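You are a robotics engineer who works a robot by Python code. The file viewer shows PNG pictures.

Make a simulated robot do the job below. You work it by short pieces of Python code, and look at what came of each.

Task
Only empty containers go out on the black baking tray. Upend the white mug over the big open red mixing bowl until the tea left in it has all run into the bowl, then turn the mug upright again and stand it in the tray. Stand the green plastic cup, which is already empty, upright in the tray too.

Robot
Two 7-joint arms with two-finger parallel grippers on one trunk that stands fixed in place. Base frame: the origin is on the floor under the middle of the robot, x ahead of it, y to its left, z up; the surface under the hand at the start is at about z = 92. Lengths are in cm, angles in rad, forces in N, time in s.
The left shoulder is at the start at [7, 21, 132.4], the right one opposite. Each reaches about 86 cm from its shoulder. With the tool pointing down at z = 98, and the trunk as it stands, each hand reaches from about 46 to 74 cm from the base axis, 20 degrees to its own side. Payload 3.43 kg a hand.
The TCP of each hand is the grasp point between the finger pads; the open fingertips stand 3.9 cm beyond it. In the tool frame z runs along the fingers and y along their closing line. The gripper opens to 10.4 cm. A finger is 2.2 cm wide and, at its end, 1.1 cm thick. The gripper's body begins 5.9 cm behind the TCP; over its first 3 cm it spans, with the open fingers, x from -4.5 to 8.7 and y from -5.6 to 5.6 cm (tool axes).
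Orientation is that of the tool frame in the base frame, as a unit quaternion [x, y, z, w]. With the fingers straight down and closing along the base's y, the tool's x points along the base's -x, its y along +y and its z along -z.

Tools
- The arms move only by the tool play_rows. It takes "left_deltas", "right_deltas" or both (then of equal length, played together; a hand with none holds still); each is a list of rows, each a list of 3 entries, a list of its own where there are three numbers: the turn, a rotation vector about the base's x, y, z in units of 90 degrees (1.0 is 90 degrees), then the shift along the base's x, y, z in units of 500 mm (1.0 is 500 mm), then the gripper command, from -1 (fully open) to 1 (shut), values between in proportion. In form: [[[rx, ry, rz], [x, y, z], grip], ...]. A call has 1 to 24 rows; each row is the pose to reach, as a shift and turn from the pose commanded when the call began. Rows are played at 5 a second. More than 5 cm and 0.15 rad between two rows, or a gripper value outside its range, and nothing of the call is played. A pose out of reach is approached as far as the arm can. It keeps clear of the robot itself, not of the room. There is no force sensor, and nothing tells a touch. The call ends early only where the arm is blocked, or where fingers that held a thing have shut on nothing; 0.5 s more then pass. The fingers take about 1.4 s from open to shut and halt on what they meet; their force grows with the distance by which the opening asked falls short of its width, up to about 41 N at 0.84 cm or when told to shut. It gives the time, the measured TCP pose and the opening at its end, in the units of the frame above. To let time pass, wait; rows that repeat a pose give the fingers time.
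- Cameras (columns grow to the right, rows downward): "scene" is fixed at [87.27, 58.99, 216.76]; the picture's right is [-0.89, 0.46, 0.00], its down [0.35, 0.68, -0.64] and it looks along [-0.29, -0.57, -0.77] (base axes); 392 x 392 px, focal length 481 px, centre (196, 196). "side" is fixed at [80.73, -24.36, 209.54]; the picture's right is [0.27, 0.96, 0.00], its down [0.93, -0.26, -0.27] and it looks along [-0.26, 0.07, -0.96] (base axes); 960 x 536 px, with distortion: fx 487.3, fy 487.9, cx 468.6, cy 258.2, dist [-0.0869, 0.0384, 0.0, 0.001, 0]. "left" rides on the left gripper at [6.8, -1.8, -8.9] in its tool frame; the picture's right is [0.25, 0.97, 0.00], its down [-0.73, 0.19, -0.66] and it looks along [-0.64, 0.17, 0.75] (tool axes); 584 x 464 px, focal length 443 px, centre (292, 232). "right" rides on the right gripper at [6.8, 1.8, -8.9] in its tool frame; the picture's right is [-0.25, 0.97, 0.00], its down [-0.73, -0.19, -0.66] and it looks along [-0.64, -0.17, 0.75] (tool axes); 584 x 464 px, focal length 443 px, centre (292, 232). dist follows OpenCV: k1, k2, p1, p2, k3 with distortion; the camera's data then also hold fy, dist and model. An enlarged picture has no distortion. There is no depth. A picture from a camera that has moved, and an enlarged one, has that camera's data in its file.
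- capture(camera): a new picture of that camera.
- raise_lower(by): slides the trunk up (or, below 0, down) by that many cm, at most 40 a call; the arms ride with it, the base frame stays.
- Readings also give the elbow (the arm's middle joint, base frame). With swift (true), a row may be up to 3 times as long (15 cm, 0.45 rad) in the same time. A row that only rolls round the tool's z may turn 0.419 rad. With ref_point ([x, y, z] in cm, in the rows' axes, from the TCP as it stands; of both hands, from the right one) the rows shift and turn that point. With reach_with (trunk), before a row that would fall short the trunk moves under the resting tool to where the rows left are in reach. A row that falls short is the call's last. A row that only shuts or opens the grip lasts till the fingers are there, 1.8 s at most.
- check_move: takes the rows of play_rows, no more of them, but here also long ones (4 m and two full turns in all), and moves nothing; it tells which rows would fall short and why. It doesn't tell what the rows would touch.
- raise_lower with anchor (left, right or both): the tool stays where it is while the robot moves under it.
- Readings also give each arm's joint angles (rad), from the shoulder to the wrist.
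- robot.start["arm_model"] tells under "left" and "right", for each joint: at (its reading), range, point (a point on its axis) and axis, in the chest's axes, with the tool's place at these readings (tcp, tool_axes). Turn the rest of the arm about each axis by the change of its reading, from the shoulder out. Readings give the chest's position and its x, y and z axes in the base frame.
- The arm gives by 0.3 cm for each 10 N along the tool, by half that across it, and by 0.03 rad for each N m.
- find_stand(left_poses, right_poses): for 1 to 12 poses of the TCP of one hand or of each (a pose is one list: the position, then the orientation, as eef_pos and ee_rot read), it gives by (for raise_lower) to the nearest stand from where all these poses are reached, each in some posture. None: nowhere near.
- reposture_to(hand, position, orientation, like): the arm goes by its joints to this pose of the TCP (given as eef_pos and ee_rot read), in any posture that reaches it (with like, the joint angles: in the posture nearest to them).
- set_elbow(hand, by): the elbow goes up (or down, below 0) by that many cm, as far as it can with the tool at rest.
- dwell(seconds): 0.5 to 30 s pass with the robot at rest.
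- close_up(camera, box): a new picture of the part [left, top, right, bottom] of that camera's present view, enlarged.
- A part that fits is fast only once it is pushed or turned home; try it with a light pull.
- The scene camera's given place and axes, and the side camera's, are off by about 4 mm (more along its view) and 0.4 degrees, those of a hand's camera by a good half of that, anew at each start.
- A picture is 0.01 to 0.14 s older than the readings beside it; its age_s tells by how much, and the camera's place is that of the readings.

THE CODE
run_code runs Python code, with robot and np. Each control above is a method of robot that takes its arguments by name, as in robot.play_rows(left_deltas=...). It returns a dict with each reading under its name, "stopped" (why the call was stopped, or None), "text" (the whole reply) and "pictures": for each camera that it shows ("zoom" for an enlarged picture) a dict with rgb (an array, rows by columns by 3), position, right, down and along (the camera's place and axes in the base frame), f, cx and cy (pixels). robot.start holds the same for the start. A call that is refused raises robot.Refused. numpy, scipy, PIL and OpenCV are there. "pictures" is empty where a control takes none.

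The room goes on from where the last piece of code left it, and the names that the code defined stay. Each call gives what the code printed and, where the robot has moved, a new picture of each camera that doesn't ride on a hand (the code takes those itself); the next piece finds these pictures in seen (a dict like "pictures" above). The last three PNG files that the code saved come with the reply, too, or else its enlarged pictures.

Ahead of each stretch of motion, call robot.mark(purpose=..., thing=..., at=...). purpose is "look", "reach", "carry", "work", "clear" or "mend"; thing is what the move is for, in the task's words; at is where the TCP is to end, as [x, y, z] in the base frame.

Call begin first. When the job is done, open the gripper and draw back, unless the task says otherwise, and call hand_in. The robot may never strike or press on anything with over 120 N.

Request:
begin()

```text
The code runs in /workdir/runs/start0.
t: 0.0
left_eef_pos: [44.53, 3.61, 138.73]
left_ee_rot: [0.0, 1.0, 0.001, 0.0]
left_grip_width: 10.42
left_joint angles: [2.566, 0.098, -1.955, 1.489, -1.461, 1.0, 2.815]
left_elbow: [27.27, 21.66, 161.51]
right_eef_pos: [38.01, -34.64, 129.83]
right_ee_rot: [0.0, 1.0, 0.001, 0.0]
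right_grip_width: 10.4
right_joint angles: [-0.209, 2.381, 0.508, 2.07, -1.272, 0.763, 2.494]
right_elbow: [15.21, -44.42, 158.19]
trunk travel left (down, up): [-81.9, 12.1]
chest position: [0.4, -0.14, 132.41]
chest axes: [[1.0, -0.0002, -0.003], [0.0002, 1.0, 0.0014], [0.003, -0.0014, 1.0]]
at 0 s; pictures: scene, side
```

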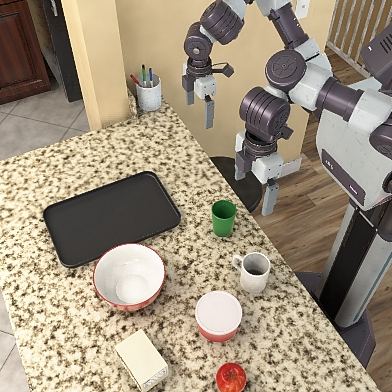

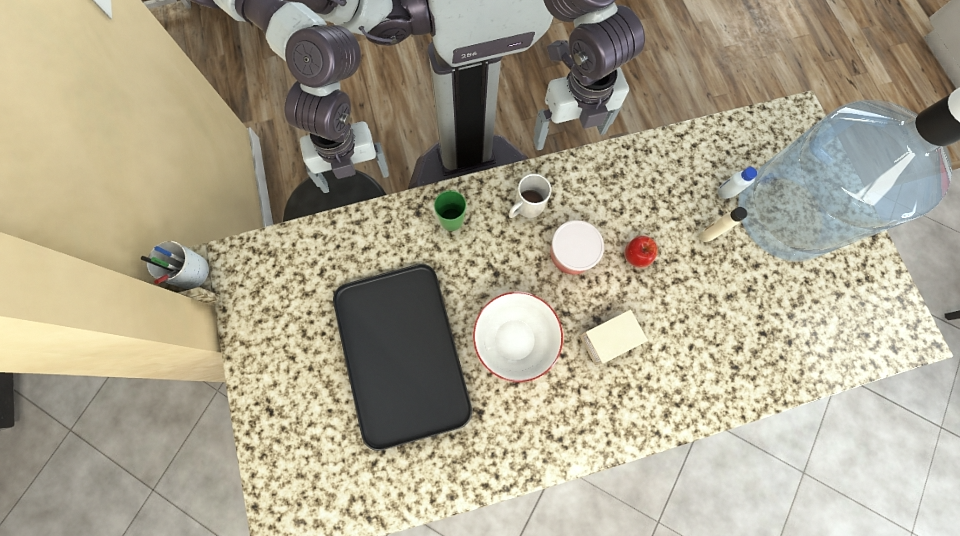

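```python
from PIL import Image
print(robot.start.keys())
for k,v in robot.start['pictures'].items():
    print(k,{a:b for a,b in v.items() if a!='rgb'})
print(robot.start['arm_model'])
Z={}
def zoom(name,cam,box):
    r=robot.close_up(camera=cam,box=box)
    p=r['pictures']['zoom']; Z[name]=p
    Image.fromarray(np.array(p['rgb']).astype('uint8')).save(name+'.png')
    print(name,np.array(p['rgb']).shape,{a:b for a,b in p.items() if a!='rgb'})
    return p
zoom('s_mug','side',[490,160,580,240])
zoom('c_mug','scene',[220,235,290,305])
zoom('s_cup','side',[410,170,490,250])
```

```text
dict_keys(['stopped', 'text', 't', 'left_eef_pos', 'left_ee_rot', 'left_grip_width', 'left_joint angles', 'left_elbow', 'right_eef_pos', 'right_ee_rot', 'right_grip_width', 'right_joint angles', 'right_elbow', 'trunk travel left (down, up)', 'chest position', 'chest axes', 'pictures', 'arm_model'])
scene {'position': array([ 87.27,  58.99, 216.76]), 'right': array([-0.8882,  0.4594,  0.    ]), 'down': array([ 0.3525,  0.6817, -0.6411]), 'along': array([-0.2945, -0.5695, -0.7674]), 'f': 481.4, 'cx': 196.0, 'cy': 196.0, 'age_s': 0.077}
right {'position': array([ 31.17, -33.01, 138.76]), 'right': array([2.551e-01, 9.669e-01, 8.000e-04]), 'down': array([ 0.7297, -0.1931,  0.6559]), 'along': array([ 0.6344, -0.1667, -0.7549]), 'f': 442.8, 'cx': 292.0, 'cy': 232.0, 'age_s': 0.05}
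left {'position': array([ 37.71,   1.82, 147.6 ]), 'right': array([-0.2507,  0.9681,  0.0023]), 'down': array([0.731 , 0.1876, 0.6561]), 'along': array([ 0.6346,  0.1662, -0.7546]), 'f': 442.8, 'cx': 292.0, 'cy': 232.0, 'age_s': 0.023}
side {'position': array([ 80.73, -24.36, 209.54]), 'right': array([0.2671, 0.9637, 0.    ]), 'down': array([ 0.9291, -0.2575, -0.2653]), 'along': array([-0.2556,  0.0709, -0.9642]), 'f': 487.3, 'cx': 468.6, 'cy': 258.2, 'fy': 487.9, 'dist': array([-0.0869,  0.0384,  0.    ,  0.001 ,  0.    ]), 'model': 'radial', 'age_s': 0.036}
{'left': {'at': [2.56616, 0.09844, -1.95407, 1.48842, -1.46084, 0.99972, 2.81452], 'range': [[-1.15192, 2.96706], [-0.40143, 2.56563], [-2.56563, 2.56563], [0.03491, 2.51327], [-1.46608, 1.46608], [-2.00713, 2.00713], [-3.00197, 3.00197]], 'point': [[6.6, 14.07, 0.02], [6.6, 21.14, 0.01], [12.34, 22.2, 8.92], [26.84, 21.88, 29.34], [37.46, 2.06, 30.66], [43.52, 4.1, 26.6], [43.54, 4.09, 21.1]], 'axis': [[0.0, -1.0, 0.0014], [-0.8406, 0.0008, 0.5417], [-0.5391, -0.0995, -0.8364], [0.7597, 0.3713, -0.5338], [-0.5073, -0.1751, -0.8438], [-0.3209, 0.9471, -0.0036], [-0.0054, 0.002, 1.0]], 'slides': [False, False, False, False, False, False, False], 'tcp': [43.62, 4.06, 6.65], 'tool_axes': [[-1.0, 0.0003, -0.0054], [0.0003, 1.0, -0.002], [0.0054, -0.002, -1.0]]}, 'right': {'at': [-0.20909, 2.38115, 0.50841, 2.07083, -1.27287, 0.76288, 2.49425], 'range': [[-1.15192, 2.96706], [-0.40143, 2.56563], [-2.56563, 2.56563], [0.03491, 2.51327], [-1.46608, 1.46608], [-2.00713, 2.00713], [-3.00197, 3.00197]], 'point': [[6.6, -13.69, 0.06], [6.6, -20.76, 0.07], [8.18, -28.09, 7.64], [14.66, -44.13, 25.75], [32.9, -31.18, 23.17], [37.1, -34.35, 17.73], [37.13, -34.36, 12.23]], 'axis': [[0.0, -1.0, 0.0014], [-0.9788, 0.0003, 0.2047],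 [0.1483, -0.6882, 0.7102], [-0.3532, 0.6339, 0.688], [0.5729, -0.4348, 0.6947], [0.6033, 0.7975, 0.0016], [0.0051, -0.0018, -1.0]], 'slides': [False, False, False, False, False, False, False], 'tcp': [37.2, -34.38, -2.22], 'tool_axes': [[-1.0, 0.0002, -0.0051], [0.0002, 1.0, -0.0018], [0.0051, -0.0018, -1.0]]}}
s_mug (538, 960, 3) {'position': array([ 80.73, -24.36, 209.54]), 'right': array([0.2671, 0.9637, 0.    ]), 'down': array([ 0.9291, -0.2575, -0.2653]), 'along': array([-0.2556,  0.0709, -0.9642]), 'f': 3245.8, 'cx': 35.1, 'cy': 658.3, 'age_s': 0.036}
c_mug (392, 392, 3) {'position': array([ 87.27,  58.99, 216.76]), 'right': array([-0.8882,  0.4594,  0.    ]), 'down': array([ 0.3525,  0.6817, -0.6411]), 'along': array([-0.2945, -0.5695, -0.7674]), 'f': 2695.9, 'cx': -134.4, 'cy': -218.4, 'age_s': 0.077}
s_cup (538, 960, 3) {'position': array([ 80.73, -24.36, 209.54]), 'right': array([0.2671, 0.9637, 0.    ]), 'down': array([ 0.9291, -0.2575, -0.2653]), 'along': array([-0.2556,  0.0709, -0.9642]), 'f': 3260.0, 'cx': 605.1, 'cy': 592.1, 'age_s': 0.036}
at 0 s; pictures: s_mug.png, c_mug.png, s_cup.png
```

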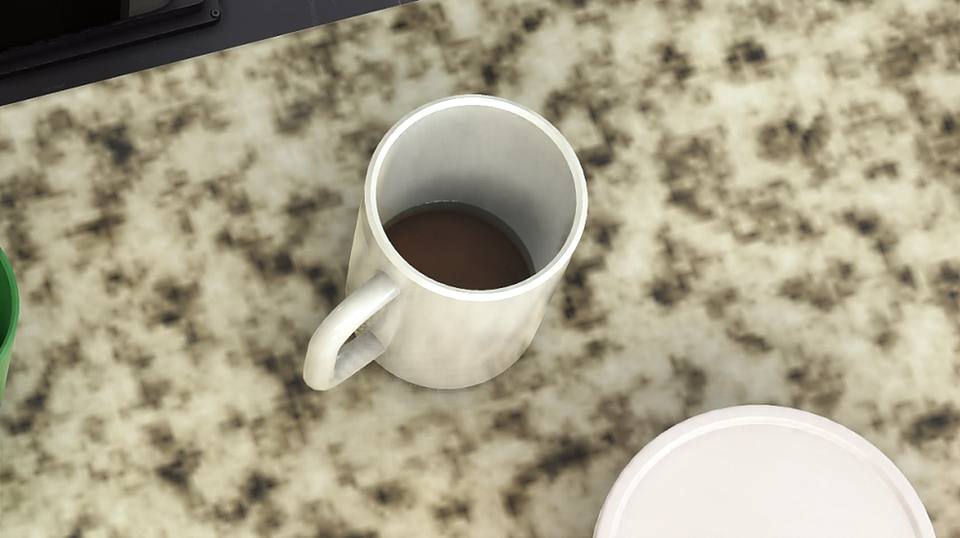

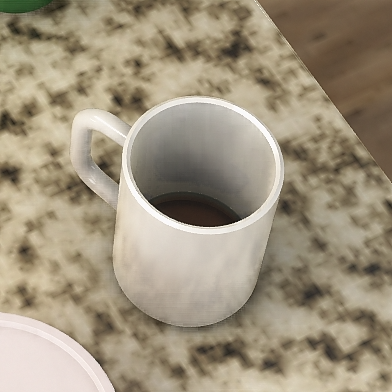

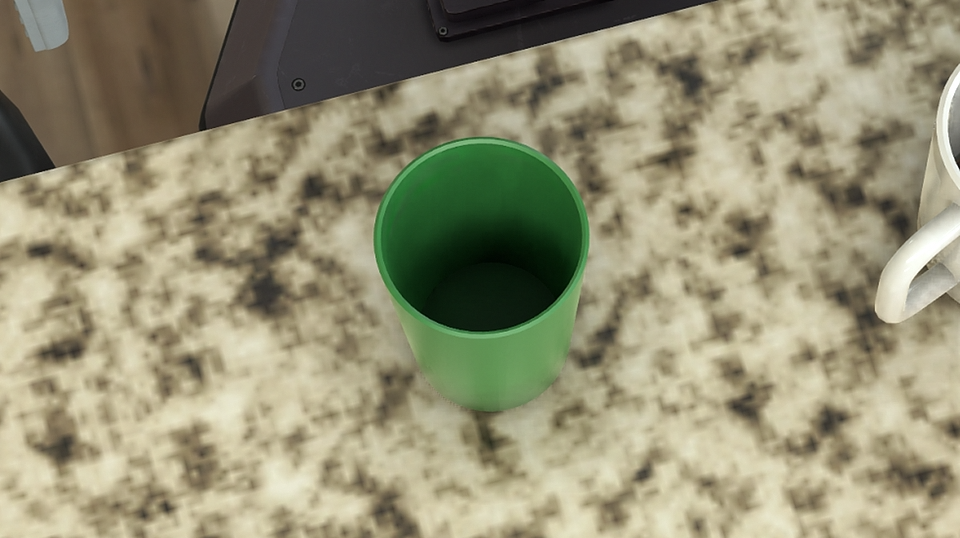

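```python
zoom('c_cup','scene',[190,185,260,255])
zoom('c_bowl','scene',[80,228,180,328])
zoom('s_bowl','side',[460,280,580,395])
```

```text
c_cup (392, 392, 3) {'position': array([ 87.27,  58.99, 216.76]), 'right': array([-0.8882,  0.4594,  0.    ]), 'down': array([ 0.3525,  0.6817, -0.6411]), 'along': array([-0.2945, -0.5695, -0.7674]), 'f': 2695.9, 'cx': 33.6, 'cy': 61.6, 'age_s': 0.077}
c_bowl (392, 392, 3) {'position': array([ 87.27,  58.99, 216.76]), 'right': array([-0.8882,  0.4594,  0.    ]), 'down': array([ 0.3525,  0.6817, -0.6411]), 'along': array([-0.2945, -0.5695, -0.7674]), 'f': 1887.1, 'cx': 454.7, 'cy': -125.4, 'age_s': 0.077}
s_bowl (538, 960, 3) {'position': array([ 80.73, -24.36, 209.54]), 'right': array([0.2671, 0.9637, 0.    ]), 'down': array([ 0.9291, -0.2575, -0.2653]), 'along': array([-0.2556,  0.0709, -0.9642]), 'f': 2252.8, 'cx': 239.9, 'cy': -101.0, 'age_s': 0.036}
at 0 s; pictures: c_cup.png, c_bowl.png, s_bowl.png
```

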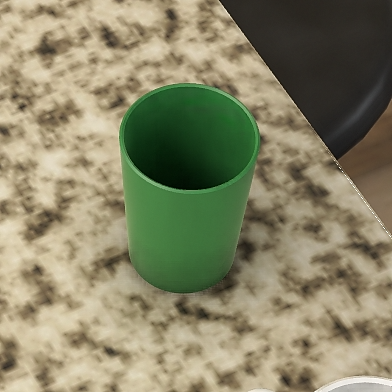

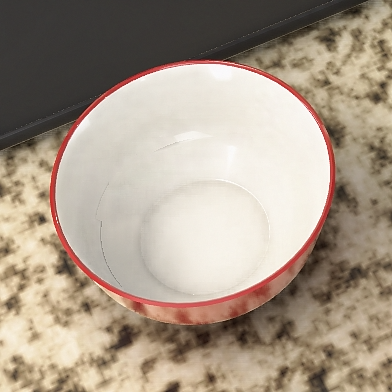

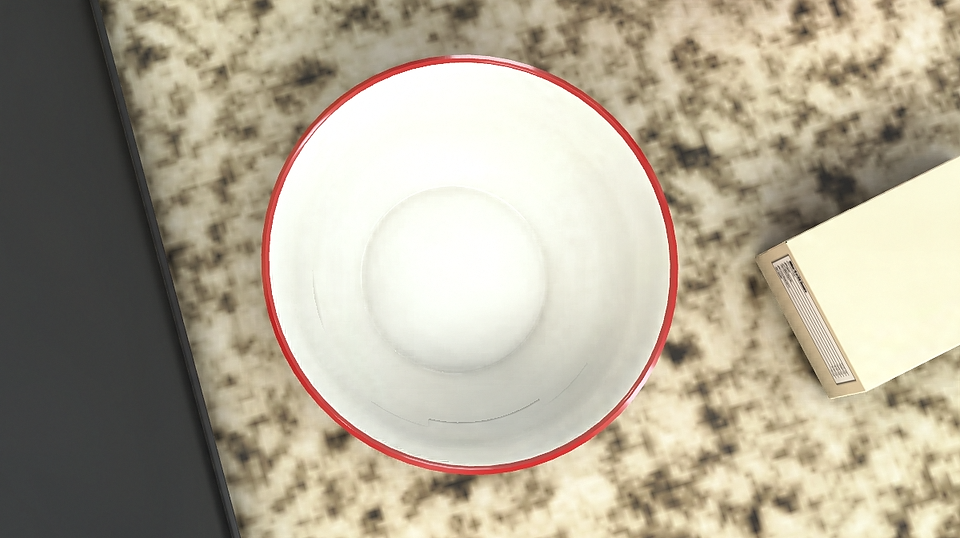

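```python
for c in ['left','right']:
    p=robot.capture(camera=c)['pictures'][c]; Z[c+'0']=p
    Image.fromarray(np.array(p['rgb']).astype('uint8')).save(c+'0.png')
zoom('s_tray','side',[315,250,495,460])
```

```text
s_tray (538, 960, 3) {'position': array([ 80.73, -24.36, 209.54]), 'right': array([0.2671, 0.9637, 0.    ]), 'down': array([ 0.9291, -0.2575, -0.2653]), 'along': array([-0.2556,  0.0709, -0.9642]), 'f': 1222.2, 'cx': 643.5, 'cy': 20.5, 'age_s': 0.036}
at 0 s; pictures: left0.png, right0.png, s_tray.png
```

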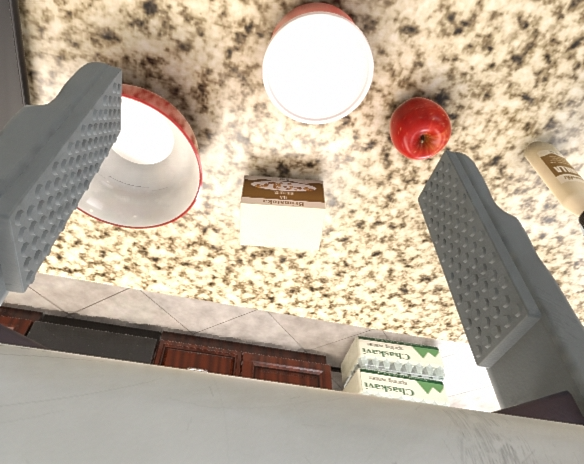

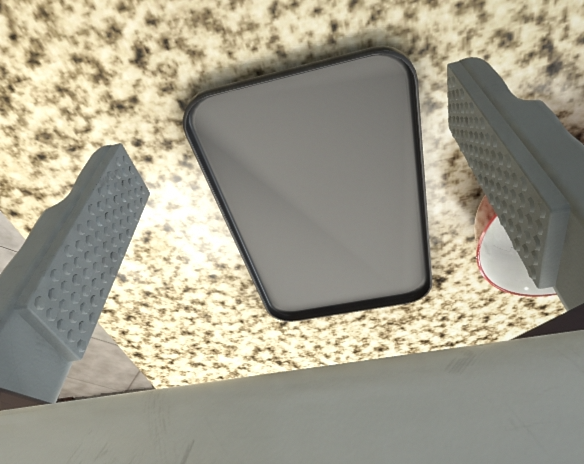

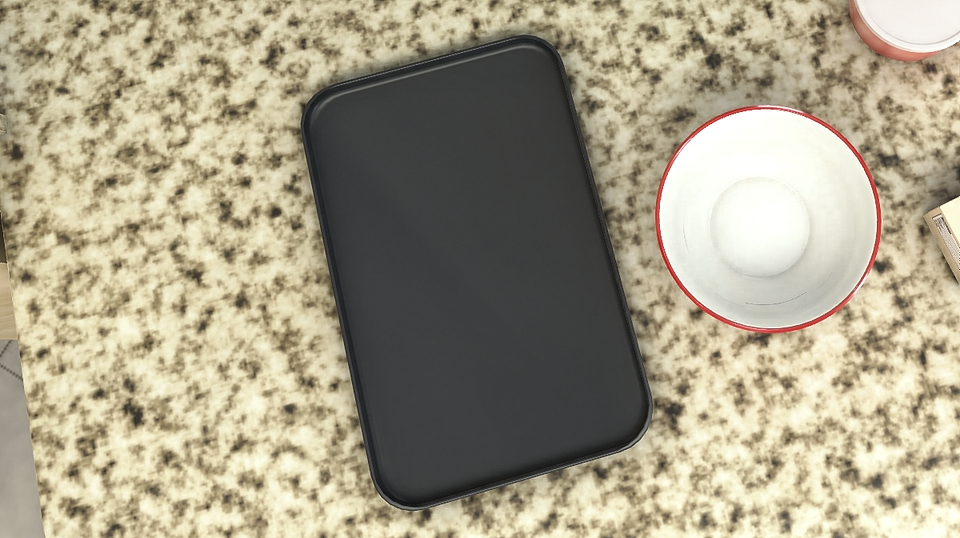

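```python
from scipy.optimize import least_squares
from scipy.spatial.transform import Rotation as R
import cv2
def ray(p,u,v):
    if 'dist' in p:
        K=np.array([[p['f'],0,p['cx']],[0,p['fy'],p['cy']],[0,0,1]])
        x,y=cv2.undistortPoints(np.array([[[u,v]]],float),K,np.array(p['dist']))[0,0]
    else: x,y=(u-p['cx'])/p['f'],(v-p['cy'])/p['f']
    d=p['along']+x*p['right']+y*p['down']; return d/np.linalg.norm(d)
def onz(p,u,v,z):
    d=ray(p,u,v); return p['position']+d*(z-p['position'][2])/d[2]
def proj(p,X):
    d=np.atleast_2d(X)-p['position']; z=d@p['along']; x=d@p['right']/z; y=d@p['down']/z
    if 'dist' in p:
        k1,k2,p1,p2,k3=p['dist']; r2=x*x+y*y; s=1+k1*r2+k2*r2*r2
        x,y=x*s+2*p1*x*y+p2*(r2+2*x*x),y*s+p1*(r2+2*y*y)+2*p2*x*y
    return np.c_[p['cx']+p['f']*x,p['cy']+p.get('fy',p['f'])*y]
def tri(*obs):
    A=np.zeros((3,3));b=np.zeros(3)
    for p,u,v in obs:
        d=ray(p,u,v);M=np.eye(3)-np.outer(d,d);A+=M;b+=M@p['position']
    X=np.linalg.solve(A,b)
    return X.round(2),[round(np.linalg.norm(np.cross(X-p['position'],ray(p,u,v))),2) for p,u,v in obs]
def circ(p,pts,z):
    P=np.array([onz(p,u,v,z)[:2] for u,v in pts])
    s=least_squares(lambda c:np.linalg.norm(P-c[:2],axis=1)-c[2],[*P.mean(0),4]); return s.x.round(2),np.abs(s.fun).max().round(2)
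def circ2(obs):
    def f(c):
        return np.concatenate([[np.linalg.norm(onz(p,u,v,c[2])[:2]-c[:2])-c[3] for u,v in pts] for p,pts in obs])
    c0=circ(obs[0][0],obs[0][1],100)[0]
    s=least_squares(f,[c0[0],c0[1],100,c0[2]]); print(s.x.round(2),np.abs(s.fun).max().round(2),[circ(p,pts,s.x[2]) for p,pts in obs]); return s.x
mug=circ2([(Z['s_mug'],[(473,94),(365,195),(588,200),(478,302),(400,120),(555,125),(400,272),(555,273)]),(Z['c_mug'],[(200,96),(122,163),(284,168),(205,234)])])
cup=circ2([(Z['s_cup'],[(483,137),(374,237),(590,235),(482,338)]),(Z['c_cup'],[(188,83),(119,137),(261,140),(190,195)])])
bowl=circ2([(Z['s_bowl'],[(465,55),(262,262),(678,266),(475,475),(325,113),(615,115),(620,411),(325,412)]),(Z['c_bowl'],[(200,60),(50,195),(335,175),(185,307)])])
print('mug base',circ(Z['s_mug'],[(347,285),(380,365),(445,389),(500,373),(535,335)],92),circ(Z['c_mug'],[(113,262),(135,305),(185,327),(230,315),(255,283)],92))
print('cup base',circ(Z['s_cup'],[(425,375),(455,403),(490,411),(530,401),(565,365)],92),circ(Z['c_cup'],[(130,260),(150,285),(182,293),(215,285),(233,262)],92))
print('handle',tri((Z['s_mug'],322,345),(Z['c_mug'],82,118)),tri((Z['s_mug'],388,286),(Z['c_mug'],128,135)))
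for uv in [(305,105),(335,85),(520,35),(560,55),(652,410),(630,450),(420,510),(372,480)]: print('tray',onz(Z['s_tray'],*uv,94).round(1))
S=robot.start['pictures']['side'];C=robot.start['pictures']['scene']
print('tray corner',tri((Z['s_tray'],548,40),(Z['right0'],407,54),(C,153,172)),tri((Z['s_tray'],312,95),(Z['right0'],189,101),(C,44,209)))
print('lidded',tri((S,578,244),(C,218,312),(Z['left0'],318,67)), onz(S,552,244,99),onz(S,604,244,99))
print('apple',tri((S,643,250),(C,231,375),(Z['left0'],423,140)))
print('box',tri((S,585,332),(C,140,329),(Z['left0'],242,203)),tri((S,603,364),(C,115,347),(Z['left0'],240,245)),tri((S,631,310),(C,168,366),(Z['left0'],325,209)))
for uv in [(205,245),(410,190),(810,92),(950,357)]: print('counter',onz(S,*uv,92).round(1))
print('bottle',onz(S,790,205,92),onz(S,705,236,92),onz(S,725,193,92))
```

```text
[ 39.81   3.37 101.86   4.01] 0.14 [(array([39.89,  3.36,  4.01]), np.float64(0.04)), (array([39.66,  3.38,  4.  ]), np.float64(0.01))]
[ 38.55 -17.19 102.46   3.81] 0.2 [(array([ 38.71, -17.19,   3.78]), np.float64(0.01)), (array([ 38.38, -17.18,   3.84]), np.float64(0.01))]
[ 72.11 -10.56 101.2    9.95] 0.13 [(array([ 72.15, -10.56,   9.94]), np.float64(0.1)), (array([ 72.03, -10.55,   9.97]), np.float64(0.0))]
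mug base (array([39.8 ,  3.43,  3.78]), np.float64(0.03)) (array([39.61,  3.3 ,  3.77]), np.float64(0.03))
cup base (array([ 38.65, -17.16,   3.  ]), np.float64(0.02)) (array([ 38.34, -17.32,   3.03]), np.float64(0.04))
handle (array([42.78, -3.08, 99.21]), [np.float64(0.14), np.float64(0.14)]) (array([ 41.73,  -0.4 , 100.59]), [np.float64(0.12), np.float64(0.12)])
tray [ 49.5 -49.5  94. ]
tray [ 48.4 -46.3  94. ]
tray [ 48.3 -27.9  94. ]
tray [ 51.3 -24.6  94. ]
tray [ 85.4 -24.9  94. ]
tray [ 88.2 -27.7  94. ]
tray [ 88.  -46.9  94. ]
tray [ 84.5 -50.4  94. ]
tray corner (array([ 50.44, -28.86, 108.13]), [np.float64(4.56), np.float64(6.61), np.float64(6.55)]) (array([ 62.03, -50.35,  91.46]), [np.float64(13.61), np.float64(12.15), np.float64(24.56)])
lidded (array([54.96,  9.66, 98.37]), [np.float64(0.33), np.float64(0.18), np.float64(0.3)]) [53.3517904  3.8035653 99.       ] [56.67198862 15.83348896 99.        ]
apple (array([60.4 , 25.22, 97.49]), [np.float64(0.15), np.float64(0.31), np.float64(0.31)])
box (array([75.39,  4.63, 98.7 ]), [np.float64(0.18), np.float64(0.16), np.float64(0.08)]) (array([83.13,  6.05, 98.8 ]), [np.float64(0.22), np.float64(0.2), np.float64(0.38)]) (array([73.37, 16.46, 98.69]), [np.float64(0.2), np.float64(0.33), np.float64(0.5)])
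counter [ 28.  -80.4  92. ]
counter [ 27.7 -25.5  92. ]
counter [28.  92.4 92. ]
counter [105.9  92.4  92. ]
bottle [58.28027472 70.68797611 92.        ] [60.13874617 44.62790749 92.        ] [50.46482809 54.71439524 92.        ]
at 0 s; pictures: none, as the robot has not moved
```

```python
AM=robot.start['arm_model']
CH0=np.array(robot.start['chest position']);CA=np.array(robot.start['chest axes']).T
def fk(h,q,dz=0):
    m=AM[h];Rm=np.eye(3);t=np.zeros(3);pts=[]
    for i in range(7):
        p=np.array(m['point'][i]);a=np.array(m['axis'][i]);a=a/np.linalg.norm(a)
        pts.append(Rm@p+t)
        Ri=R.from_rotvec(a*(q[i]-m['at'][i])).as_matrix()
        t=t+Rm@(p-Ri@p);Rm=Rm@Ri
    tcp=Rm@np.array(m['tcp'])+t;T=Rm@np.array(m['tool_axes']).T
    c=CH0+[0,0,dz]
    return CA@tcp+c,R.from_matrix(CA@T),np.array(pts)@CA.T+c
def ori(head,pitch,roll=0):
    # roll 0: camera side (tool x) up
    h,p=np.radians([head,pitch])
    z=np.array([np.cos(h)*np.cos(p),np.sin(h)*np.cos(p),-np.sin(p)]);x=np.array([np.cos(h)*np.sin(p),np.sin(h)*np.sin(p),np.cos(p)])
    return R.from_matrix(np.c_[x,np.cross(z,x),z])*R.from_rotvec([0,0,np.radians(roll)])
def ik(h,pos,rot,q0,dz=0,w=0.02,wc=0.0):
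    rg=np.array(AM[h]['range']);mid=rg.mean(1);half=(rg[:,1]-rg[:,0])/2
    def f(q):
        p,r,_=fk(h,q,dz);return np.r_[p-pos,30*(r*rot.inv()).as_rotvec(),w*(q-q0),wc*((q-mid)/half)**3]
    s=least_squares(f,np.clip(q0,rg[:,0]+1e-3,rg[:,1]-1e-3),bounds=(rg[:,0],rg[:,1]),max_nfev=60)
    return s.x,np.linalg.norm(s.fun[:6])
qL0=np.array(robot.start['left_joint angles']);qR0=np.array(robot.start['right_joint angles'])
print(fk('left',qL0)[0],fk('right',qR0)[0])
np.set_printoptions(precision=2,suppress=True,linewidth=160)
rng=np.random.default_rng(0)
def sols(h,pos,rot,dz=0,n=10):
    rg=np.array(AM[h]['range']);out=[]
    for i in range(n):
        q,e=ik(h,np.array(pos,float),rot,rng.uniform(rg[:,0],rg[:,1]),dz)
        if e<0.1: out.append(q)
    out.sort(key=lambda q:fk(h,q,dz)[2][3][2])
    for q in out: print('   ',q,'elbow',fk(h,q,dz)[2][3],'j5',fk(h,q,dz)[2][4])
for hd in (-65,-45):
    print('grasp',hd);sols('left',[39.8,3.4,98],ori(hd,25))
print('pour');sols('left',[72,-6,110],ori(-30,25))
print('place');sols('left',[57,-32,98.5],ori(-50,25))
print('place -10');sols('left',[60,-32,98.5],ori(-50,25),-10)
```

```text
[ 44.034892     3.92200672 138.89917983] [ 37.61158013 -34.52199074 130.03789873]
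grasp -65
    [ 0.01  0.16  0.09  2.13 -1.47 -0.42 -2.47] elbow [10.49 26.84 97.44] j5 [ 30.81  27.21 107.17]
    [ 0.03  0.43 -0.22  2.15 -1.08 -0.36 -2.43] elbow [11.06 35.18 99.98] j5 [ 30.66  27.12 107.59]
    [ 0.04  0.46 -0.25  2.15 -1.04 -0.36 -2.43] elbow [ 11.25  35.94 100.35] j5 [ 30.65  27.12 107.63]
    [ 0.3   0.79 -0.85  2.17 -0.49 -0.31 -2.34] elbow [ 16.72  44.76 107.7 ] j5 [ 30.59  27.02 108.04]
    [ 0.62  0.9  -1.34  2.17 -0.16 -0.29 -2.29] elbow [ 21.64  47.07 113.03] j5 [ 30.62  27.   108.19]
grasp -45
    [-0.09  0.5  -0.5   2.28 -0.42 -0.67 -2.58] elbow [  6.74  36.86 100.51] j5 [ 23.79  22.95 105.3 ]
    [ 0.27  0.78 -1.15  2.28  0.13 -0.67 -2.54] elbow [ 15.55  43.91 106.5 ] j5 [ 23.93  23.03 105.41]
    [ 0.87  0.77 -2.03  2.28  0.72 -0.68 -2.5 ] elbow [ 27.09  43.82 113.83] j5 [ 24.11  23.12 105.46]
    [ 1.03  0.7  -2.28  2.28  0.92 -0.69 -2.49] elbow [ 30.64  41.99 115.97] j5 [ 24.18  23.15 105.45]
pour
    [ 0.63 -0.34 -0.05  1.38 -0.24 -0.96  3.  ] elbow [ 29.24   8.96 107.31] j5 [ 50.25   5.57 114.7 ]
    [ 0.63 -0.4   0.02  1.38 -0.2  -0.97  2.88] elbow [ 28.69   7.19 107.74] j5 [ 49.96   4.83 114.75]
place
    [ 0.79 -0.29 -1.2   0.99 -0.07 -0.5  -2.44] elbow [ 31.33   8.25 109.71] j5 [ 42.54 -11.13 107.26]
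    [ 1.17 -0.28 -1.91  0.99 -0.   -0.47 -1.58] elbow [ 37.34   8.33 118.65] j5 [ 44.07 -11.24 109.76]
place -10
    [ 1.15 -0.24 -1.4   1.08 -0.28 -0.55 -1.89] elbow [ 38.12   9.78 109.15] j5 [ 47.18 -10.84 108.52]
    [ 1.46 -0.28 -1.91  1.09 -0.19 -0.45 -1.29] elbow [ 40.06   8.57 117.6 ] j5 [ 47.06 -11.67 110.64]
    [ 1.51 -0.3  -2.01  1.09 -0.16 -0.43 -1.18] elbow [ 39.99   7.89 119.2 ] j5 [ 46.96 -11.88 110.95]
at 0 s; pictures: none, as the robot has not moved
```

```python
zoom('c_rg','scene',[160,10,280,130])
zoom('c_lg','scene',[195,70,345,220])
zoom('s_rg','side',[250,10,420,200])
for nm,pos,rot,dz in [('grasp',[39.5,4,99],ori(-55,33,180),0),('grasp',[39.5,4,99],ori(-55,33,180),-12),('pour0',[72,-4,111],ori(-35,33,180),-12),('pour1',[73,-11,110],ori(-35,0,0),-12),('place',[64,-31,99.5],ori(-50,33,180),-12)]:
    print(nm,dz);sols('left',pos,rot,dz,12)
print('cup');sols('right',[38.6,-17.2,101],R.from_quat([0,1,0,0]),-12,12)
print('cup');sols('right',[38.6,-17.2,101],R.from_quat([0,1,0,0]),0,12)
```

```text
c_rg (392, 392, 3) {'position': array([ 87.27,  58.99, 216.76]), 'right': array([-0.89,  0.46,  0.  ]), 'down': array([ 0.35,  0.68, -0.64]), 'along': array([-0.29, -0.57, -0.77]), 'f': 1572.6, 'cx': 117.6, 'cy': 607.6, 'age_s': 0.077}
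c_lg (392, 392, 3) {'position': array([ 87.27,  58.99, 216.76]), 'right': array([-0.89,  0.46,  0.  ]), 'down': array([ 0.35,  0.68, -0.64]), 'along': array([-0.29, -0.57, -0.77]), 'f': 1258.1, 'cx': 2.6, 'cy': 329.3, 'age_s': 0.077}
s_rg (538, 960, 3) {'position': array([ 80.73, -24.36, 209.54]), 'right': array([0.27, 0.96, 0.  ]), 'down': array([ 0.93, -0.26, -0.27]), 'along': array([-0.26,  0.07, -0.96]), 'f': 1319.8, 'cx': 852.9, 'cy': 695.3, 'age_s': 0.036}
grasp 0
    [-0.03 -0.4  -0.08  2.31  1.28 -1.99 -2.15] elbow [ 8.88  6.91 99.74] j5 [ 27.8   10.58 111.4 ]
    [ 0.12  0.54 -0.42  2.31 -0.98 -0.66  1.  ] elbow [ 13.51  38.27 101.94] j5 [ 29.46  25.19 110.99]
    [ 0.71  0.89 -1.42  2.31 -0.17 -0.66  1.02] elbow [ 23.45  46.68 113.99] j5 [ 29.49  25.18 111.09]
    [ 1.44  0.64 -2.57  2.31  0.65 -0.66  1.04] elbow [ 35.85  40.92 125.99] j5 [ 29.58  25.17 111.16]
grasp -12
pour0 -12
    [ 0.96 -0.4   0.21  1.38 -0.63 -1.42  0.08] elbow [ 35.67   7.7  103.94] j5 [ 54.52   8.96 116.21]
    [ 1.04 -0.22  0.04  1.28 -1.09 -1.25  0.7 ] elbow [ 38.49  13.47 105.52] j5 [ 56.84  12.25 118.52]
    [ 1.07 -0.15 -0.06  1.26 -1.14 -1.18  0.84] elbow [ 39.2   15.37 106.21] j5 [ 57.17  12.72 119.52]
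    [ 1.43  0.25 -1.04  1.31 -0.97 -0.54  1.6 ] elbow [ 41.94  27.12 116.9 ] j5 [ 56.09  11.87 125.52]
    [ 1.53  0.28 -1.25  1.33 -0.88 -0.43  1.73] elbow [ 41.92  28.16 119.99] j5 [ 55.61  11.33 126.04]
    [ 1.7   0.3  -1.57  1.37 -0.72 -0.31  1.92] elbow [ 41.54  28.63 124.82] j5 [ 54.92  10.59 126.46]
pour1 -12
    [ 0.77 -0.16 -0.38  1.35 -0.25 -0.51 -2.86] elbow [33.32 14.17 97.38] j5 [ 51.82   5.09 106.47]
    [ 1.08  0.17 -1.12  1.36  0.05 -0.46 -2.19] elbow [ 38.94  24.17 104.92] j5 [ 52.66   6.58 108.07]
    [ 1.21  0.21 -1.36  1.36  0.15 -0.47 -1.99] elbow [ 40.32  25.55 108.6 ] j5 [ 52.94   6.9  108.6 ]
    [ 1.3   0.22 -1.51  1.36  0.2  -0.49 -1.86] elbow [ 41.05  25.96 111.12] j5 [ 53.13   7.07 108.98]
    [ 1.34  0.23 -1.58  1.36  0.23 -0.5  -1.81] elbow [ 41.33  26.03 112.27] j5 [ 53.21   7.14 109.16]
    [ 1.41  0.22 -1.71  1.35  0.27 -0.51 -1.71] elbow [ 41.77  25.95 114.34] j5 [ 53.37   7.25 109.51]
    [ 1.84 -0.01 -2.54  1.33  0.47 -0.71 -0.94] elbow [ 41.9   19.02 127.42] j5 [ 54.27   7.02 112.92]
place -12
    [ 1.25 -0.33 -1.16  0.83 -0.57 -0.5   1.18] elbow [ 38.42   6.9  111.23] j5 [ 51.78 -11.16 112.82]
    [ 1.5  -0.32 -1.72  0.86 -0.47 -0.25  1.77] elbow [ 39.61   6.87 117.66] j5 [ 50.79 -12.46 114.68]
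cup
cup
at 0 s; pictures: c_rg.png, c_lg.png, s_rg.png
```

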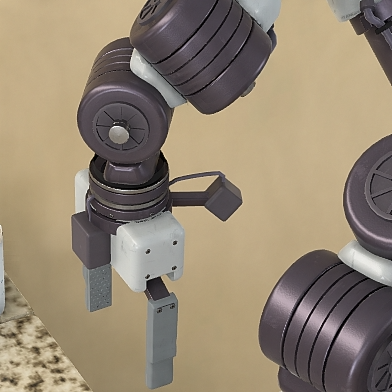

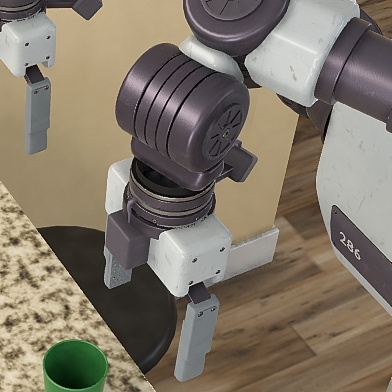

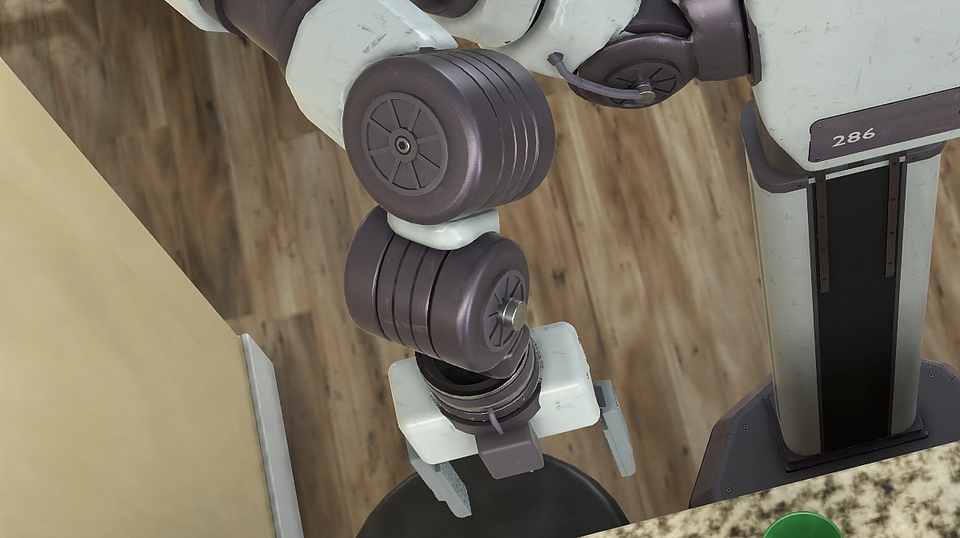

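```python
for nm,pos,rot in [('grasp',[39.5,4,99],ori(-65,35,180)),('pour0',[72,-4,111],ori(-35,35,180)),('pour1',[73,-11,110],ori(-35,0,0)),('place',[57,-32,99.5],ori(-60,35,180))]:
    print(nm);sols('left',pos,rot,0,8)
for hd,pt,ro in [(30,60,180),(60,60,180),(60,45,180),(90,60,180),(60,75,180),(90,90,180)]:
    print('cup',hd,pt,ro);sols('right',[38.6,-17.2,100.5],ori(hd,pt,ro),0,8)
for hd,pt,ro in [(30,60,180),(45,60,180),(30,45,180)]:
    print('cup place',hd,pt,ro);sols('right',[69,-41,101],ori(hd,pt,ro),0,8)
```

```text
grasp
    [ 0.22  0.53 -0.38  2.25 -1.19 -0.5   1.03] elbow [ 16.52  38.06 102.62] j5 [ 32.66  26.04 112.73]
    [ 0.52  0.83 -0.98  2.25 -0.66 -0.47  1.07] elbow [ 21.45  45.42 110.85] j5 [ 32.6   25.96 112.96]
pour0
    [ 0.76 -0.34  0.1   1.33 -0.47 -1.21 -0.07] elbow [ 32.21   9.41 110.05] j5 [ 53.2    8.53 118.17]
    [ 0.75 -0.4   0.15  1.34 -0.32 -1.24 -0.27] elbow [ 31.51   7.53 110.33] j5 [ 52.62   7.27 118.2 ]
    [ 0.9   0.   -0.38  1.26 -0.84 -0.92  0.78] elbow [ 36.66  19.96 112.68] j5 [ 55.94  12.42 121.55]
    [ 1.08  0.18 -0.81  1.27 -0.81 -0.69  1.18] elbow [ 39.15  25.26 117.64] j5 [ 56.38  12.37 124.32]
pour1
    [ 0.73 -0.03 -0.7   1.15 -0.03 -0.18 -2.71] elbow [ 32.35  17.94 107.56] j5 [ 50.88   5.19 108.77]
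    [ 1.    0.13 -1.38  1.13  0.32 -0.24 -2.14] elbow [ 37.31  22.75 113.75] j5 [ 51.52   5.93 109.02]
    [ 1.21  0.13 -1.82  1.11  0.5  -0.36 -1.78] elbow [ 40.01  22.85 119.1 ] j5 [ 52.36   6.66 109.46]
place
    [ 0.89 -0.33 -1.01  0.89 -0.48 -0.52  0.7 ] elbow [ 33.5    7.16 113.01] j5 [ 47.43 -10.53 112.32]
    [ 1.01 -0.29 -1.26  0.9  -0.46 -0.42  0.98] elbow [ 35.62   8.08 115.56] j5 [ 47.72 -10.81 113.52]
    [ 1.13 -0.28 -1.51  0.91 -0.41 -0.33  1.24] elbow [ 37.17   8.34 118.28] j5 [ 47.67 -11.21 114.41]
    [ 1.21 -0.28 -1.68  0.92 -0.35 -0.27  1.42] elbow [ 37.97   8.16 120.31] j5 [ 47.51 -11.51 114.88]
    [ 1.36 -0.33 -2.01  0.94 -0.22 -0.19  1.78] elbow [ 38.73   6.91 124.36] j5 [ 47.11 -12.01 115.46]
cup 30 60 180
    [ 0.19  0.54 -0.73  2.51  1.14 -1.96 -0.66] elbow [ 15.07 -37.37 101.87] j5 [ 24.89 -20.15 112.55]
    [ 1.4   0.9  -1.76  2.51 -1.14 -0.77  2.48] elbow [ 31.04 -46.8  127.77] j5 [ 32.31 -24.55 124.58]
    [ 1.4   0.9  -1.76  2.51 -1.14 -0.77  2.48] elbow [ 31.04 -46.8  127.77] j5 [ 32.31 -24.55 124.58]
    [ 1.51  0.88 -1.92  2.51 -1.02 -0.78  2.46] elbow [ 31.66 -46.51 129.92] j5 [ 32.4  -24.66 124.51]
cup 60 60 180
    [ 0.7   0.94 -0.73  2.37 -1.42 -0.35  1.64] elbow [ 23.29 -48.34 116.55] j5 [ 34.16 -30.08 124.02]
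    [ 1.84  0.94 -2.41  2.37 -0.45 -0.37  1.61] elbow [ 29.39 -48.37 136.29] j5 [ 34.28 -30.19 123.94]
cup 60 45 180
    [ 0.44  1.15 -0.74  2.34 -0.83 -0.3   1.23] elbow [ 15.99 -52.52 118.64] j5 [ 30.55 -35.34 119.21]
    [ 1.61  1.18 -2.31  2.34 -0.18 -0.3   1.23] elbow [ 22.79 -52.83 131.09] j5 [ 30.55 -35.35 119.2 ]
cup 90 60 180
    [ 0.79  0.91 -0.78  2.17 -1.47 -0.04  1.04] elbow [ 25.21 -47.67 117.53] j5 [ 38.88 -31.09 124.25]
    [ 0.79  0.91 -0.78  2.17 -1.47 -0.04  1.04] elbow [ 25.21 -47.67 117.53] j5 [ 38.88 -31.09 124.25]
    [-1.05  2.57  0.19  2.2   0.04  0.05  1.19] elbow [ 34.62 -39.76 144.75] j5 [ 38.22 -30.81 124.4 ]
cup 60 75 180
    [ 1.99 -0.4   2.52  2.33  0.99 -0.28  1.95] elbow [ 38.5   -8.66 143.76] j5 [ 37.15 -23.63 126.99]
    [ 1.99 -0.4   2.52  2.33  0.99 -0.28  1.95] elbow [ 38.5   -8.66 143.76] j5 [ 37.15 -23.63 126.99]
    [ 1.99 -0.4   2.52  2.33  0.99 -0.28  1.95] elbow [ 38.5   -8.66 143.76] j5 [ 37.15 -23.63 126.99]
    [ 2.01 -0.37  2.57  2.33  0.93 -0.28  1.95] elbow [ 38.56  -9.59 144.54] j5 [ 37.15 -23.63 126.99]
cup 90 90 180
    [ 1.53  0.63 -1.7   2.23 -1.47 -0.13  1.6 ] elbow [ 37.4  -39.42 130.66] j5 [ 39.55 -17.17 127.96]
    [ 1.65  0.61 -1.89  2.23 -1.32 -0.11  1.6 ] elbow [ 37.77 -38.83 133.9 ] j5 [ 39.46 -17.17 127.97]
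cup place 30 60 180
    [ 0.94  0.16  0.71  0.98 -0.02 -1.6  -1.12] elbow [ 36.48 -28.34 113.83] j5 [ 54.61 -41.44 116.44]
    [ 1.39  0.73 -1.44  0.68 -1.03  0.19  1.01] elbow [ 35.14 -42.24 127.61] j5 [ 57.12 -46.43 125.1 ]
    [ 1.57  0.75 -2.02  0.87 -0.68  0.43  1.41] elbow [ 34.76 -43.22 131.1 ] j5 [ 56.23 -44.81 124.51]
    [1.63 0.35 2.45 0.67 1.04 0.19 3.  ] elbow [ 39.82 -34.8  131.98] j5 [ 56.01 -48.28 124.03]
    [1.66 0.37 2.57 0.73 0.96 0.26 2.9 ] elbow [ 39.67 -35.15 132.82] j5 [ 55.54 -48.24 123.66]
cup place 45 60 180
    [ 1.2   0.24  0.72  0.5   0.8  -1.46 -2.14] elbow [ 39.57 -31.29 122.33] j5 [ 59.65 -41.38 121.01]
    [ 1.52  0.62 -2.05  0.53 -0.77  0.74  1.04] elbow [ 37.31 -39.42 129.47] j5 [ 58.44 -45.32 124.4 ]
    [ 1.53  0.63 -2.09  0.56 -0.73  0.74  1.09] elbow [ 37.11 -39.79 129.74] j5 [ 58.23 -45.35 124.29]
    [ 1.6   0.66 -2.34  0.71 -0.43  0.77  1.37] elbow [ 36.43 -40.98 131.3 ] j5 [ 57.03 -45.65 123.5 ]
cup place 30 45 180
    [ 1.02  0.81 -0.72  0.84 -1.02 -0.02  0.76] elbow [ 30.35 -45.2  120.82] j5 [ 52.14 -50.86 120.39]
    [ 1.58  0.36  2.36  0.77  1.14 -0.22  2.93] elbow [ 39.58 -35.26 130.74] j5 [ 53.42 -50.41 121.47]
at 0 s; pictures: none, as the robot has not moved
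```

```python
from scipy.interpolate import PchipInterpolator, CubicSpline
CMD={h:(np.array(robot.start[h+'_eef_pos']),R.from_quat(robot.start[h+'_ee_rot'])) for h in('left','right')}
Q={'left':qL0.copy(),'right':qR0.copy()}
def sample(fn,dp=4.0,dr=0.135,ramp=2.0,N=400):
    s=np.linspace(0,1,N);P=[fn(x) for x in s]
    c=np.r_[0,np.cumsum([max(np.linalg.norm(P[i+1][0]-P[i][0])/dp,(P[i+1][1]*P[i][1].inv()).magnitude()/dr) for i in range(N-1)])]
    n=int(np.ceil(c[-1]+ramp));t=np.linspace(0,n,2000)
    v=np.minimum(1,np.minimum(t,n-t)/ramp);u=np.cumsum(v);u=u/u[-1]*c[-1]
    return [fn(np.interp(np.interp(k,t,u),c,s)) for k in range(1,n+1)]
def rows(h,poses,grip):
    p0,r0=CMD[h];g=np.broadcast_to(grip,len(poses))
    return [[((r*r0.inv()).as_rotvec()/(np.pi/2)).tolist(),((p-p0)/50).tolist(),float(gi)] for (p,r),gi in zip(poses,g)]
def play(h,poses,grip,**kw):
    r=robot.play_rows(**{h+'_deltas':rows(h,poses,grip)},**kw)
    print(r['text'])
    if r['stopped'] is None: CMD[h]=poses[-1]
    else: CMD[h]=(np.array(r[h+'_eef_pos']),R.from_quat(r[h+'_ee_rot']));print('STOPPED',r['stopped'])
    Q[h]=np.array(r[h+'_joint angles'])
    print('err',np.array(r[h+'_eef_pos'])-poses[-1][0],(R.from_quat(r[h+'_ee_rot'])*poses[-1][1].inv()).as_rotvec().round(3))
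    return r
def check(h,poses,grip=-1):
    print(robot.check_move(**{h+'_deltas':rows(h,poses,grip)})['text'])
def sim(h,poses,q=None,dz=0,every=2):
    q=Q[h].copy() if q is None else q
    for i,(p,r) in enumerate(poses):
        q,e=ik(h,p,r,q,dz,w=0.3,wc=0.15)
        if i%every==0 or i==len(poses)-1:
            pts=fk(h,q,dz)[2];print(i,p,q,round(e,2),'el',pts[3],'j5',pts[4])
    return q
def bez(*K):
    K=np.array(K,float)
    def f(s):
        A=K.copy()
        while len(A)>1: A=A[:-1]*(1-s)+A[1:]*s
        a=A[0];return a[:3],ori(*a[3:6])
    return f
def cap(c,name):
    p=robot.capture(camera=c)['pictures'][c];Z[name]=p
    Image.fromarray(np.array(p['rgb']).astype('uint8')).save(name+'.png');return p
HD,PT=-80,33
Rg=ori(HD,PT,180);zg=Rg.apply([0,0,1]);hv=np.array([np.cos(np.radians(HD)),np.sin(np.radians(HD)),0])
G=np.array([39.78,3.37,98.8])-0.8*hv
PRE=G-8.5*hv+[0,0,6.5]
print(G,PRE)
p0=CMD['left'][0]
path=sample(bez([*p0,0,90,180],[45,14,124,-60,55,180],[*PRE,HD,PT,180]))
print(len(path));q=sim('left',path);check('left',path+[(G,Rg)])
print('tray corner',tri((Z['s_tray'],548,42),(Z['right0'],407,54),(C,181,221)),tri((Z['s_tray'],312,95),(Z['right0'],189,101),(C,153,172)))
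```

```text
[39.64  4.16 98.8 ] [ 38.17  12.53 105.3 ]
15
0 [ 44.54   3.9  138.32] [ 2.58  0.1  -2.    1.52 -1.37  1.    2.84] 0.0 el [ 26.93  21.84 161.97] j5 [ 38.     2.22 162.25]
2 [ 44.54   5.84 135.29] [ 2.57  0.25 -1.95  1.78 -1.21  0.78  2.87] 0.0 el [ 27.04  27.07 161.28] j5 [ 35.88   6.42 159.66]
4 [ 44.34   7.89 131.47] [ 2.51  0.42 -1.9   2.04 -1.11  0.53  2.8 ] 0.0 el [ 27.72  32.91 158.88] j5 [ 34.15  11.52 155.95]
6 [ 43.86   9.72 127.16] [ 2.4   0.61 -1.87  2.26 -1.03  0.27  2.64] 0.0 el [ 28.52  38.87 154.53] j5 [ 33.27  17.1  151.23]
8 [ 43.01  11.25 122.19] [ 2.22  0.82 -1.86  2.4  -0.93  0.05  2.34] 0.0 el [ 28.58  44.94 147.65] j5 [ 33.38  23.09 145.08]
10 [ 41.64  12.33 116.28] [ 1.93  1.04 -1.86  2.43 -0.74 -0.07  1.85] 0.0 el [ 26.37  50.23 138.83] j5 [ 34.03  29.16 136.67]
12 [ 39.47  12.7  109.04] [ 1.57  1.18 -1.88  2.34 -0.45  0.01  1.29] 0.0 el [ 23.16  52.75 131.43] j5 [ 33.99  33.8  125.84]
14 [ 38.17  12.53 105.3 ] [ 1.37  1.19 -1.86  2.27 -0.34  0.09  1.07] 0.0 el [ 22.44  52.87 128.4 ] j5 [ 33.6   34.95 120.55]
every row is in reach
tray corner (array([ 49.28, -25.58,  93.3 ]), [np.float64(0.28), np.float64(0.21), np.float64(0.32)]) (array([ 48.39, -48.91,  93.48]), [np.float64(0.24), np.float64(0.1), np.float64(0.15)])
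at 0 s; pictures: scene, side
```

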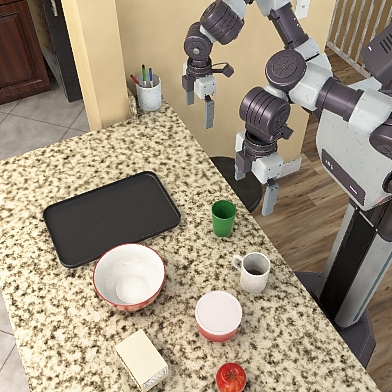

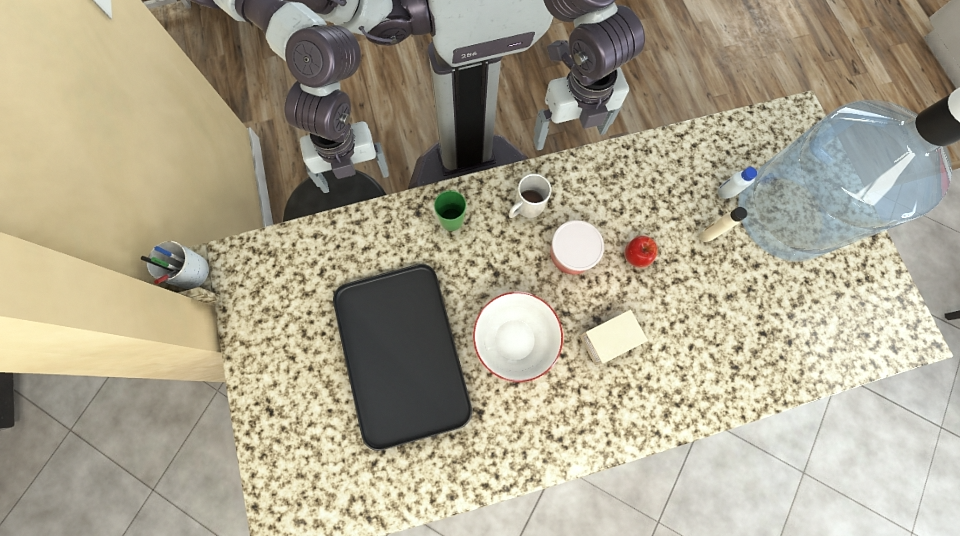

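```python
A=np.array
full=path[2::3]+[(G,Rg),(G+[2,-1,10],Rg),(A([71,-4.,112]),ori(-35,33,180)),(A([72,-6.,111]),ori(-35,20,270)),(A([73,-10.,110]),ori(-35,0,355)),(A([72,-6.,111]),ori(-35,20,270)),(A([69,-12.,112]),ori(-40,33,180)),(A([57,-32.5,108]),ori(-60,33,180)),(A([57,-32.5,99.2]),ori(-60,33,180))]
check('left',full);q=sim('left',full,every=1)
```

```text
left hand would fall short: row 10, 11 (row 10: the arm would meet the robot's body; short by 0.2 cm and 0.227 rad; another posture of the arm reaches the last pose; with reach_with the robot looks for a place from which the rows are in reach)
0 [ 44.54   5.84 135.29] [ 2.53  0.26 -1.9   1.78 -1.27  0.76  2.85] 0.0 el [ 27.82  27.31 160.67] j5 [ 35.97   6.33 159.78]
1 [ 44.14   8.84 129.38] [ 2.44  0.52 -1.86  2.15 -1.1   0.4   2.73] 0.0 el [ 28.51  36.   156.57] j5 [ 33.6   14.24 153.75]
2 [ 43.01  11.25 122.19] [ 2.22  0.82 -1.86  2.4  -0.93  0.05  2.34] 0.0 el [ 28.55  44.93 147.7 ] j5 [ 33.38  23.09 145.08]
3 [ 40.67  12.63 112.82] [ 1.8   1.13 -1.93  2.4  -0.57 -0.05  1.56] 0.01 el [ 24.64  51.82 135.5 ] j5 [ 34.16  31.81 131.44]
4 [ 38.17  12.53 105.3 ] [ 1.46  1.18 -1.99  2.27 -0.28  0.09  1.07] 0.0 el [ 23.    52.71 129.48] j5 [ 33.59  34.95 120.56]
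5 [39.64  4.16 98.8 ] [ 1.24  0.88 -1.94  2.12 -0.16 -0.1   1.04] 0.0 el [ 30.22  46.48 123.38] j5 [ 36.23  27.17 113.46]
6 [ 41.64   3.16 108.8 ] [ 1.48  0.89 -1.83  2.24 -0.34 -0.08  1.32] 0.0 el [ 31.43  46.77 129.32] j5 [ 38.23  26.06 123.65]
7 [ 71.  -4. 112.] [ 1.5   0.32 -1.64  1.4  -0.51 -0.42  1.79] 0.01 el [ 41.53  29.4  129.62] j5 [ 54.57  11.19 127.2 ]
8 [ 72.  -6. 111.] [ 1.66  0.2  -2.23  1.39  0.1  -0.48  0.44] 0.01 el [ 42.3   25.79 133.73] j5 [ 53.7   10.67 121.53]
9 [ 73. -10. 110.] [ 1.52 -0.02 -2.57  1.1   0.67 -0.66 -1.04] 0.01 el [ 42.31  18.64 128.13] j5 [ 54.19   8.32 112.01]
10 [ 72.  -6. 111.] [ 1.49  0.29 -1.9   1.39 -0.03 -0.47  0.16] 0.01 el [ 41.64  28.48 128.54] j5 [ 53.56  11.06 120.66]
11 [ 69. -12. 112.] [ 1.27  0.15 -1.23  1.3  -0.67 -0.55  1.48] 0.01 el [ 41.28  23.41 122.95] j5 [ 54.45   5.41 126.06]
12 [ 57.  -32.5 108. ] [ 1.22 -0.25 -1.37  1.07 -0.55 -0.43  1.32] 0.0 el [ 38.9    9.41 121.54] j5 [ 48.2  -11.1  121.96]
13 [ 57.  -32.5  99.2] [ 1.09 -0.28 -1.49  0.89 -0.36 -0.32  1.18] 0.0 el [ 36.63   8.16 117.33] j5 [ 47.29 -11.26 113.24]
at 0 s; pictures: scene, side
```

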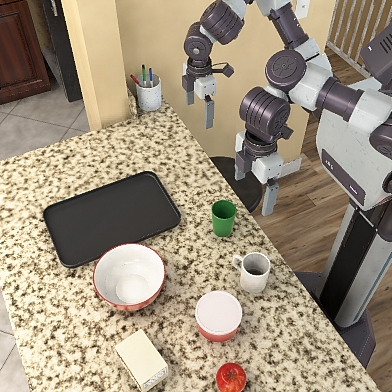

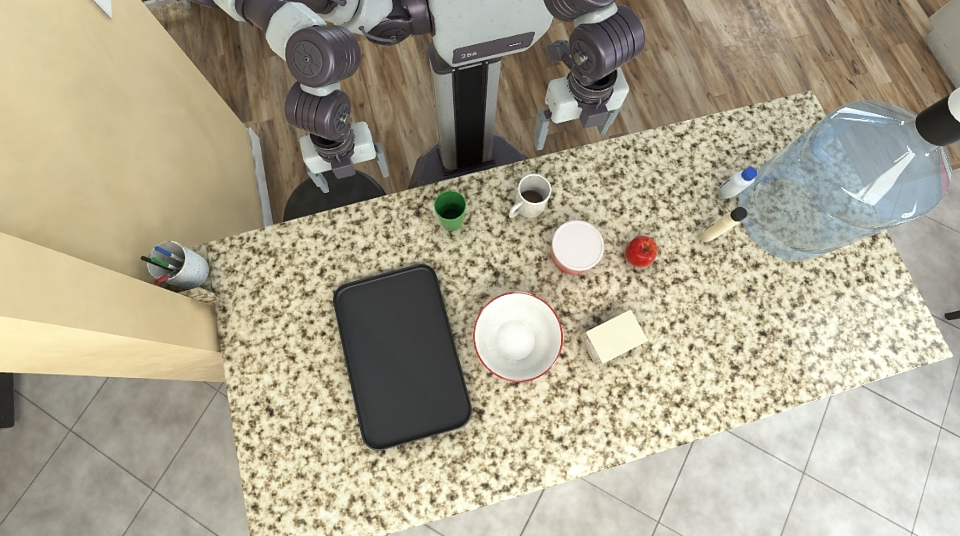

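```python
for hd in(-25,-45,-55,-65):
  for pe,ro in((0,355),(5,345)):
    full=path[2::3]+[(G,Rg),(G+[2,-1,10],Rg),(A([74,-5.,112]),ori(hd,33,180)),(A([73.5,-7.,111]),ori(hd,20,270)),(A([73,-10.,111]),ori(hd,pe,ro)),(A([73.5,-7.,111]),ori(hd,20,270)),(A([69,-12.,112]),ori(hd,33,180)),(A([57,-32.5,108]),ori(-60,33,180)),(A([57,-32.5,99.2]),ori(-60,33,180))]
    print(hd,pe,ro,end=' ');check('left',full)
```

```text
-25 0 355 left hand would fall short: row 10, 11 (row 10: the arm would meet the robot's body; short by 0.2 cm and 0.279 rad; another posture of the arm reaches the last pose; with reach_with the robot looks for a place from which the rows are in reach)
-25 5 345 left hand would fall short: row 10, 11 (row 10: the arm would meet the robot's body; short by 0.3 cm and 0.524 rad; another posture of the arm reaches the last pose; with reach_with the robot looks for a place from which the rows are in reach)
-45 0 355 left hand would fall short: row 10, 11 (row 10: joint 7 at its end (1 is at the shoulder); short by 1.0 cm and 1.588 rad; another posture of the arm reaches the last pose; with reach_with the robot looks for a place from which the rows are in reach)
-45 5 345 left hand would fall short: row 10, 11 (row 10: joint 7 at its end (1 is at the shoulder); short by 1.4 cm and 2.374 rad; another posture of the arm reaches the last pose; with reach_with the robot looks for a place from which the rows are in reach)
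-55 0 355 left hand would fall short: row 10, 11 (row 10: joint 7 at its end (1 is at the shoulder); short by 1.4 cm and 2.234 rad; another posture of the arm reaches the last pose; with reach_with the robot looks for a place from which the rows are in reach)
-55 5 345 left hand would fall short: row 10, 11 (row 10: joint 3, 7 at its end (1 is at the shoulder); short by 1.6 cm and 2.531 rad; another posture of the arm reaches the last pose; with reach_with the robot looks for a place from which the rows are in reach)
-65 0 355 left hand would fall short: row 10, 11 (row 10: joint 3 at its end (1 is at the shoulder); short by 1.5 cm and 2.478 rad; another posture of the arm reaches the last pose; with reach_with the robot looks for a place from which the rows are in reach)
-65 5 345 left hand would fall short: row 10, 11 (row 10: joint 3 at its end (1 is at the shoulder); short by 1.5 cm and 2.653 rad; another posture of the arm reaches the last pose; with reach_with the robot looks for a place from which the rows are in reach)
at 0 s; pictures: scene, side
```

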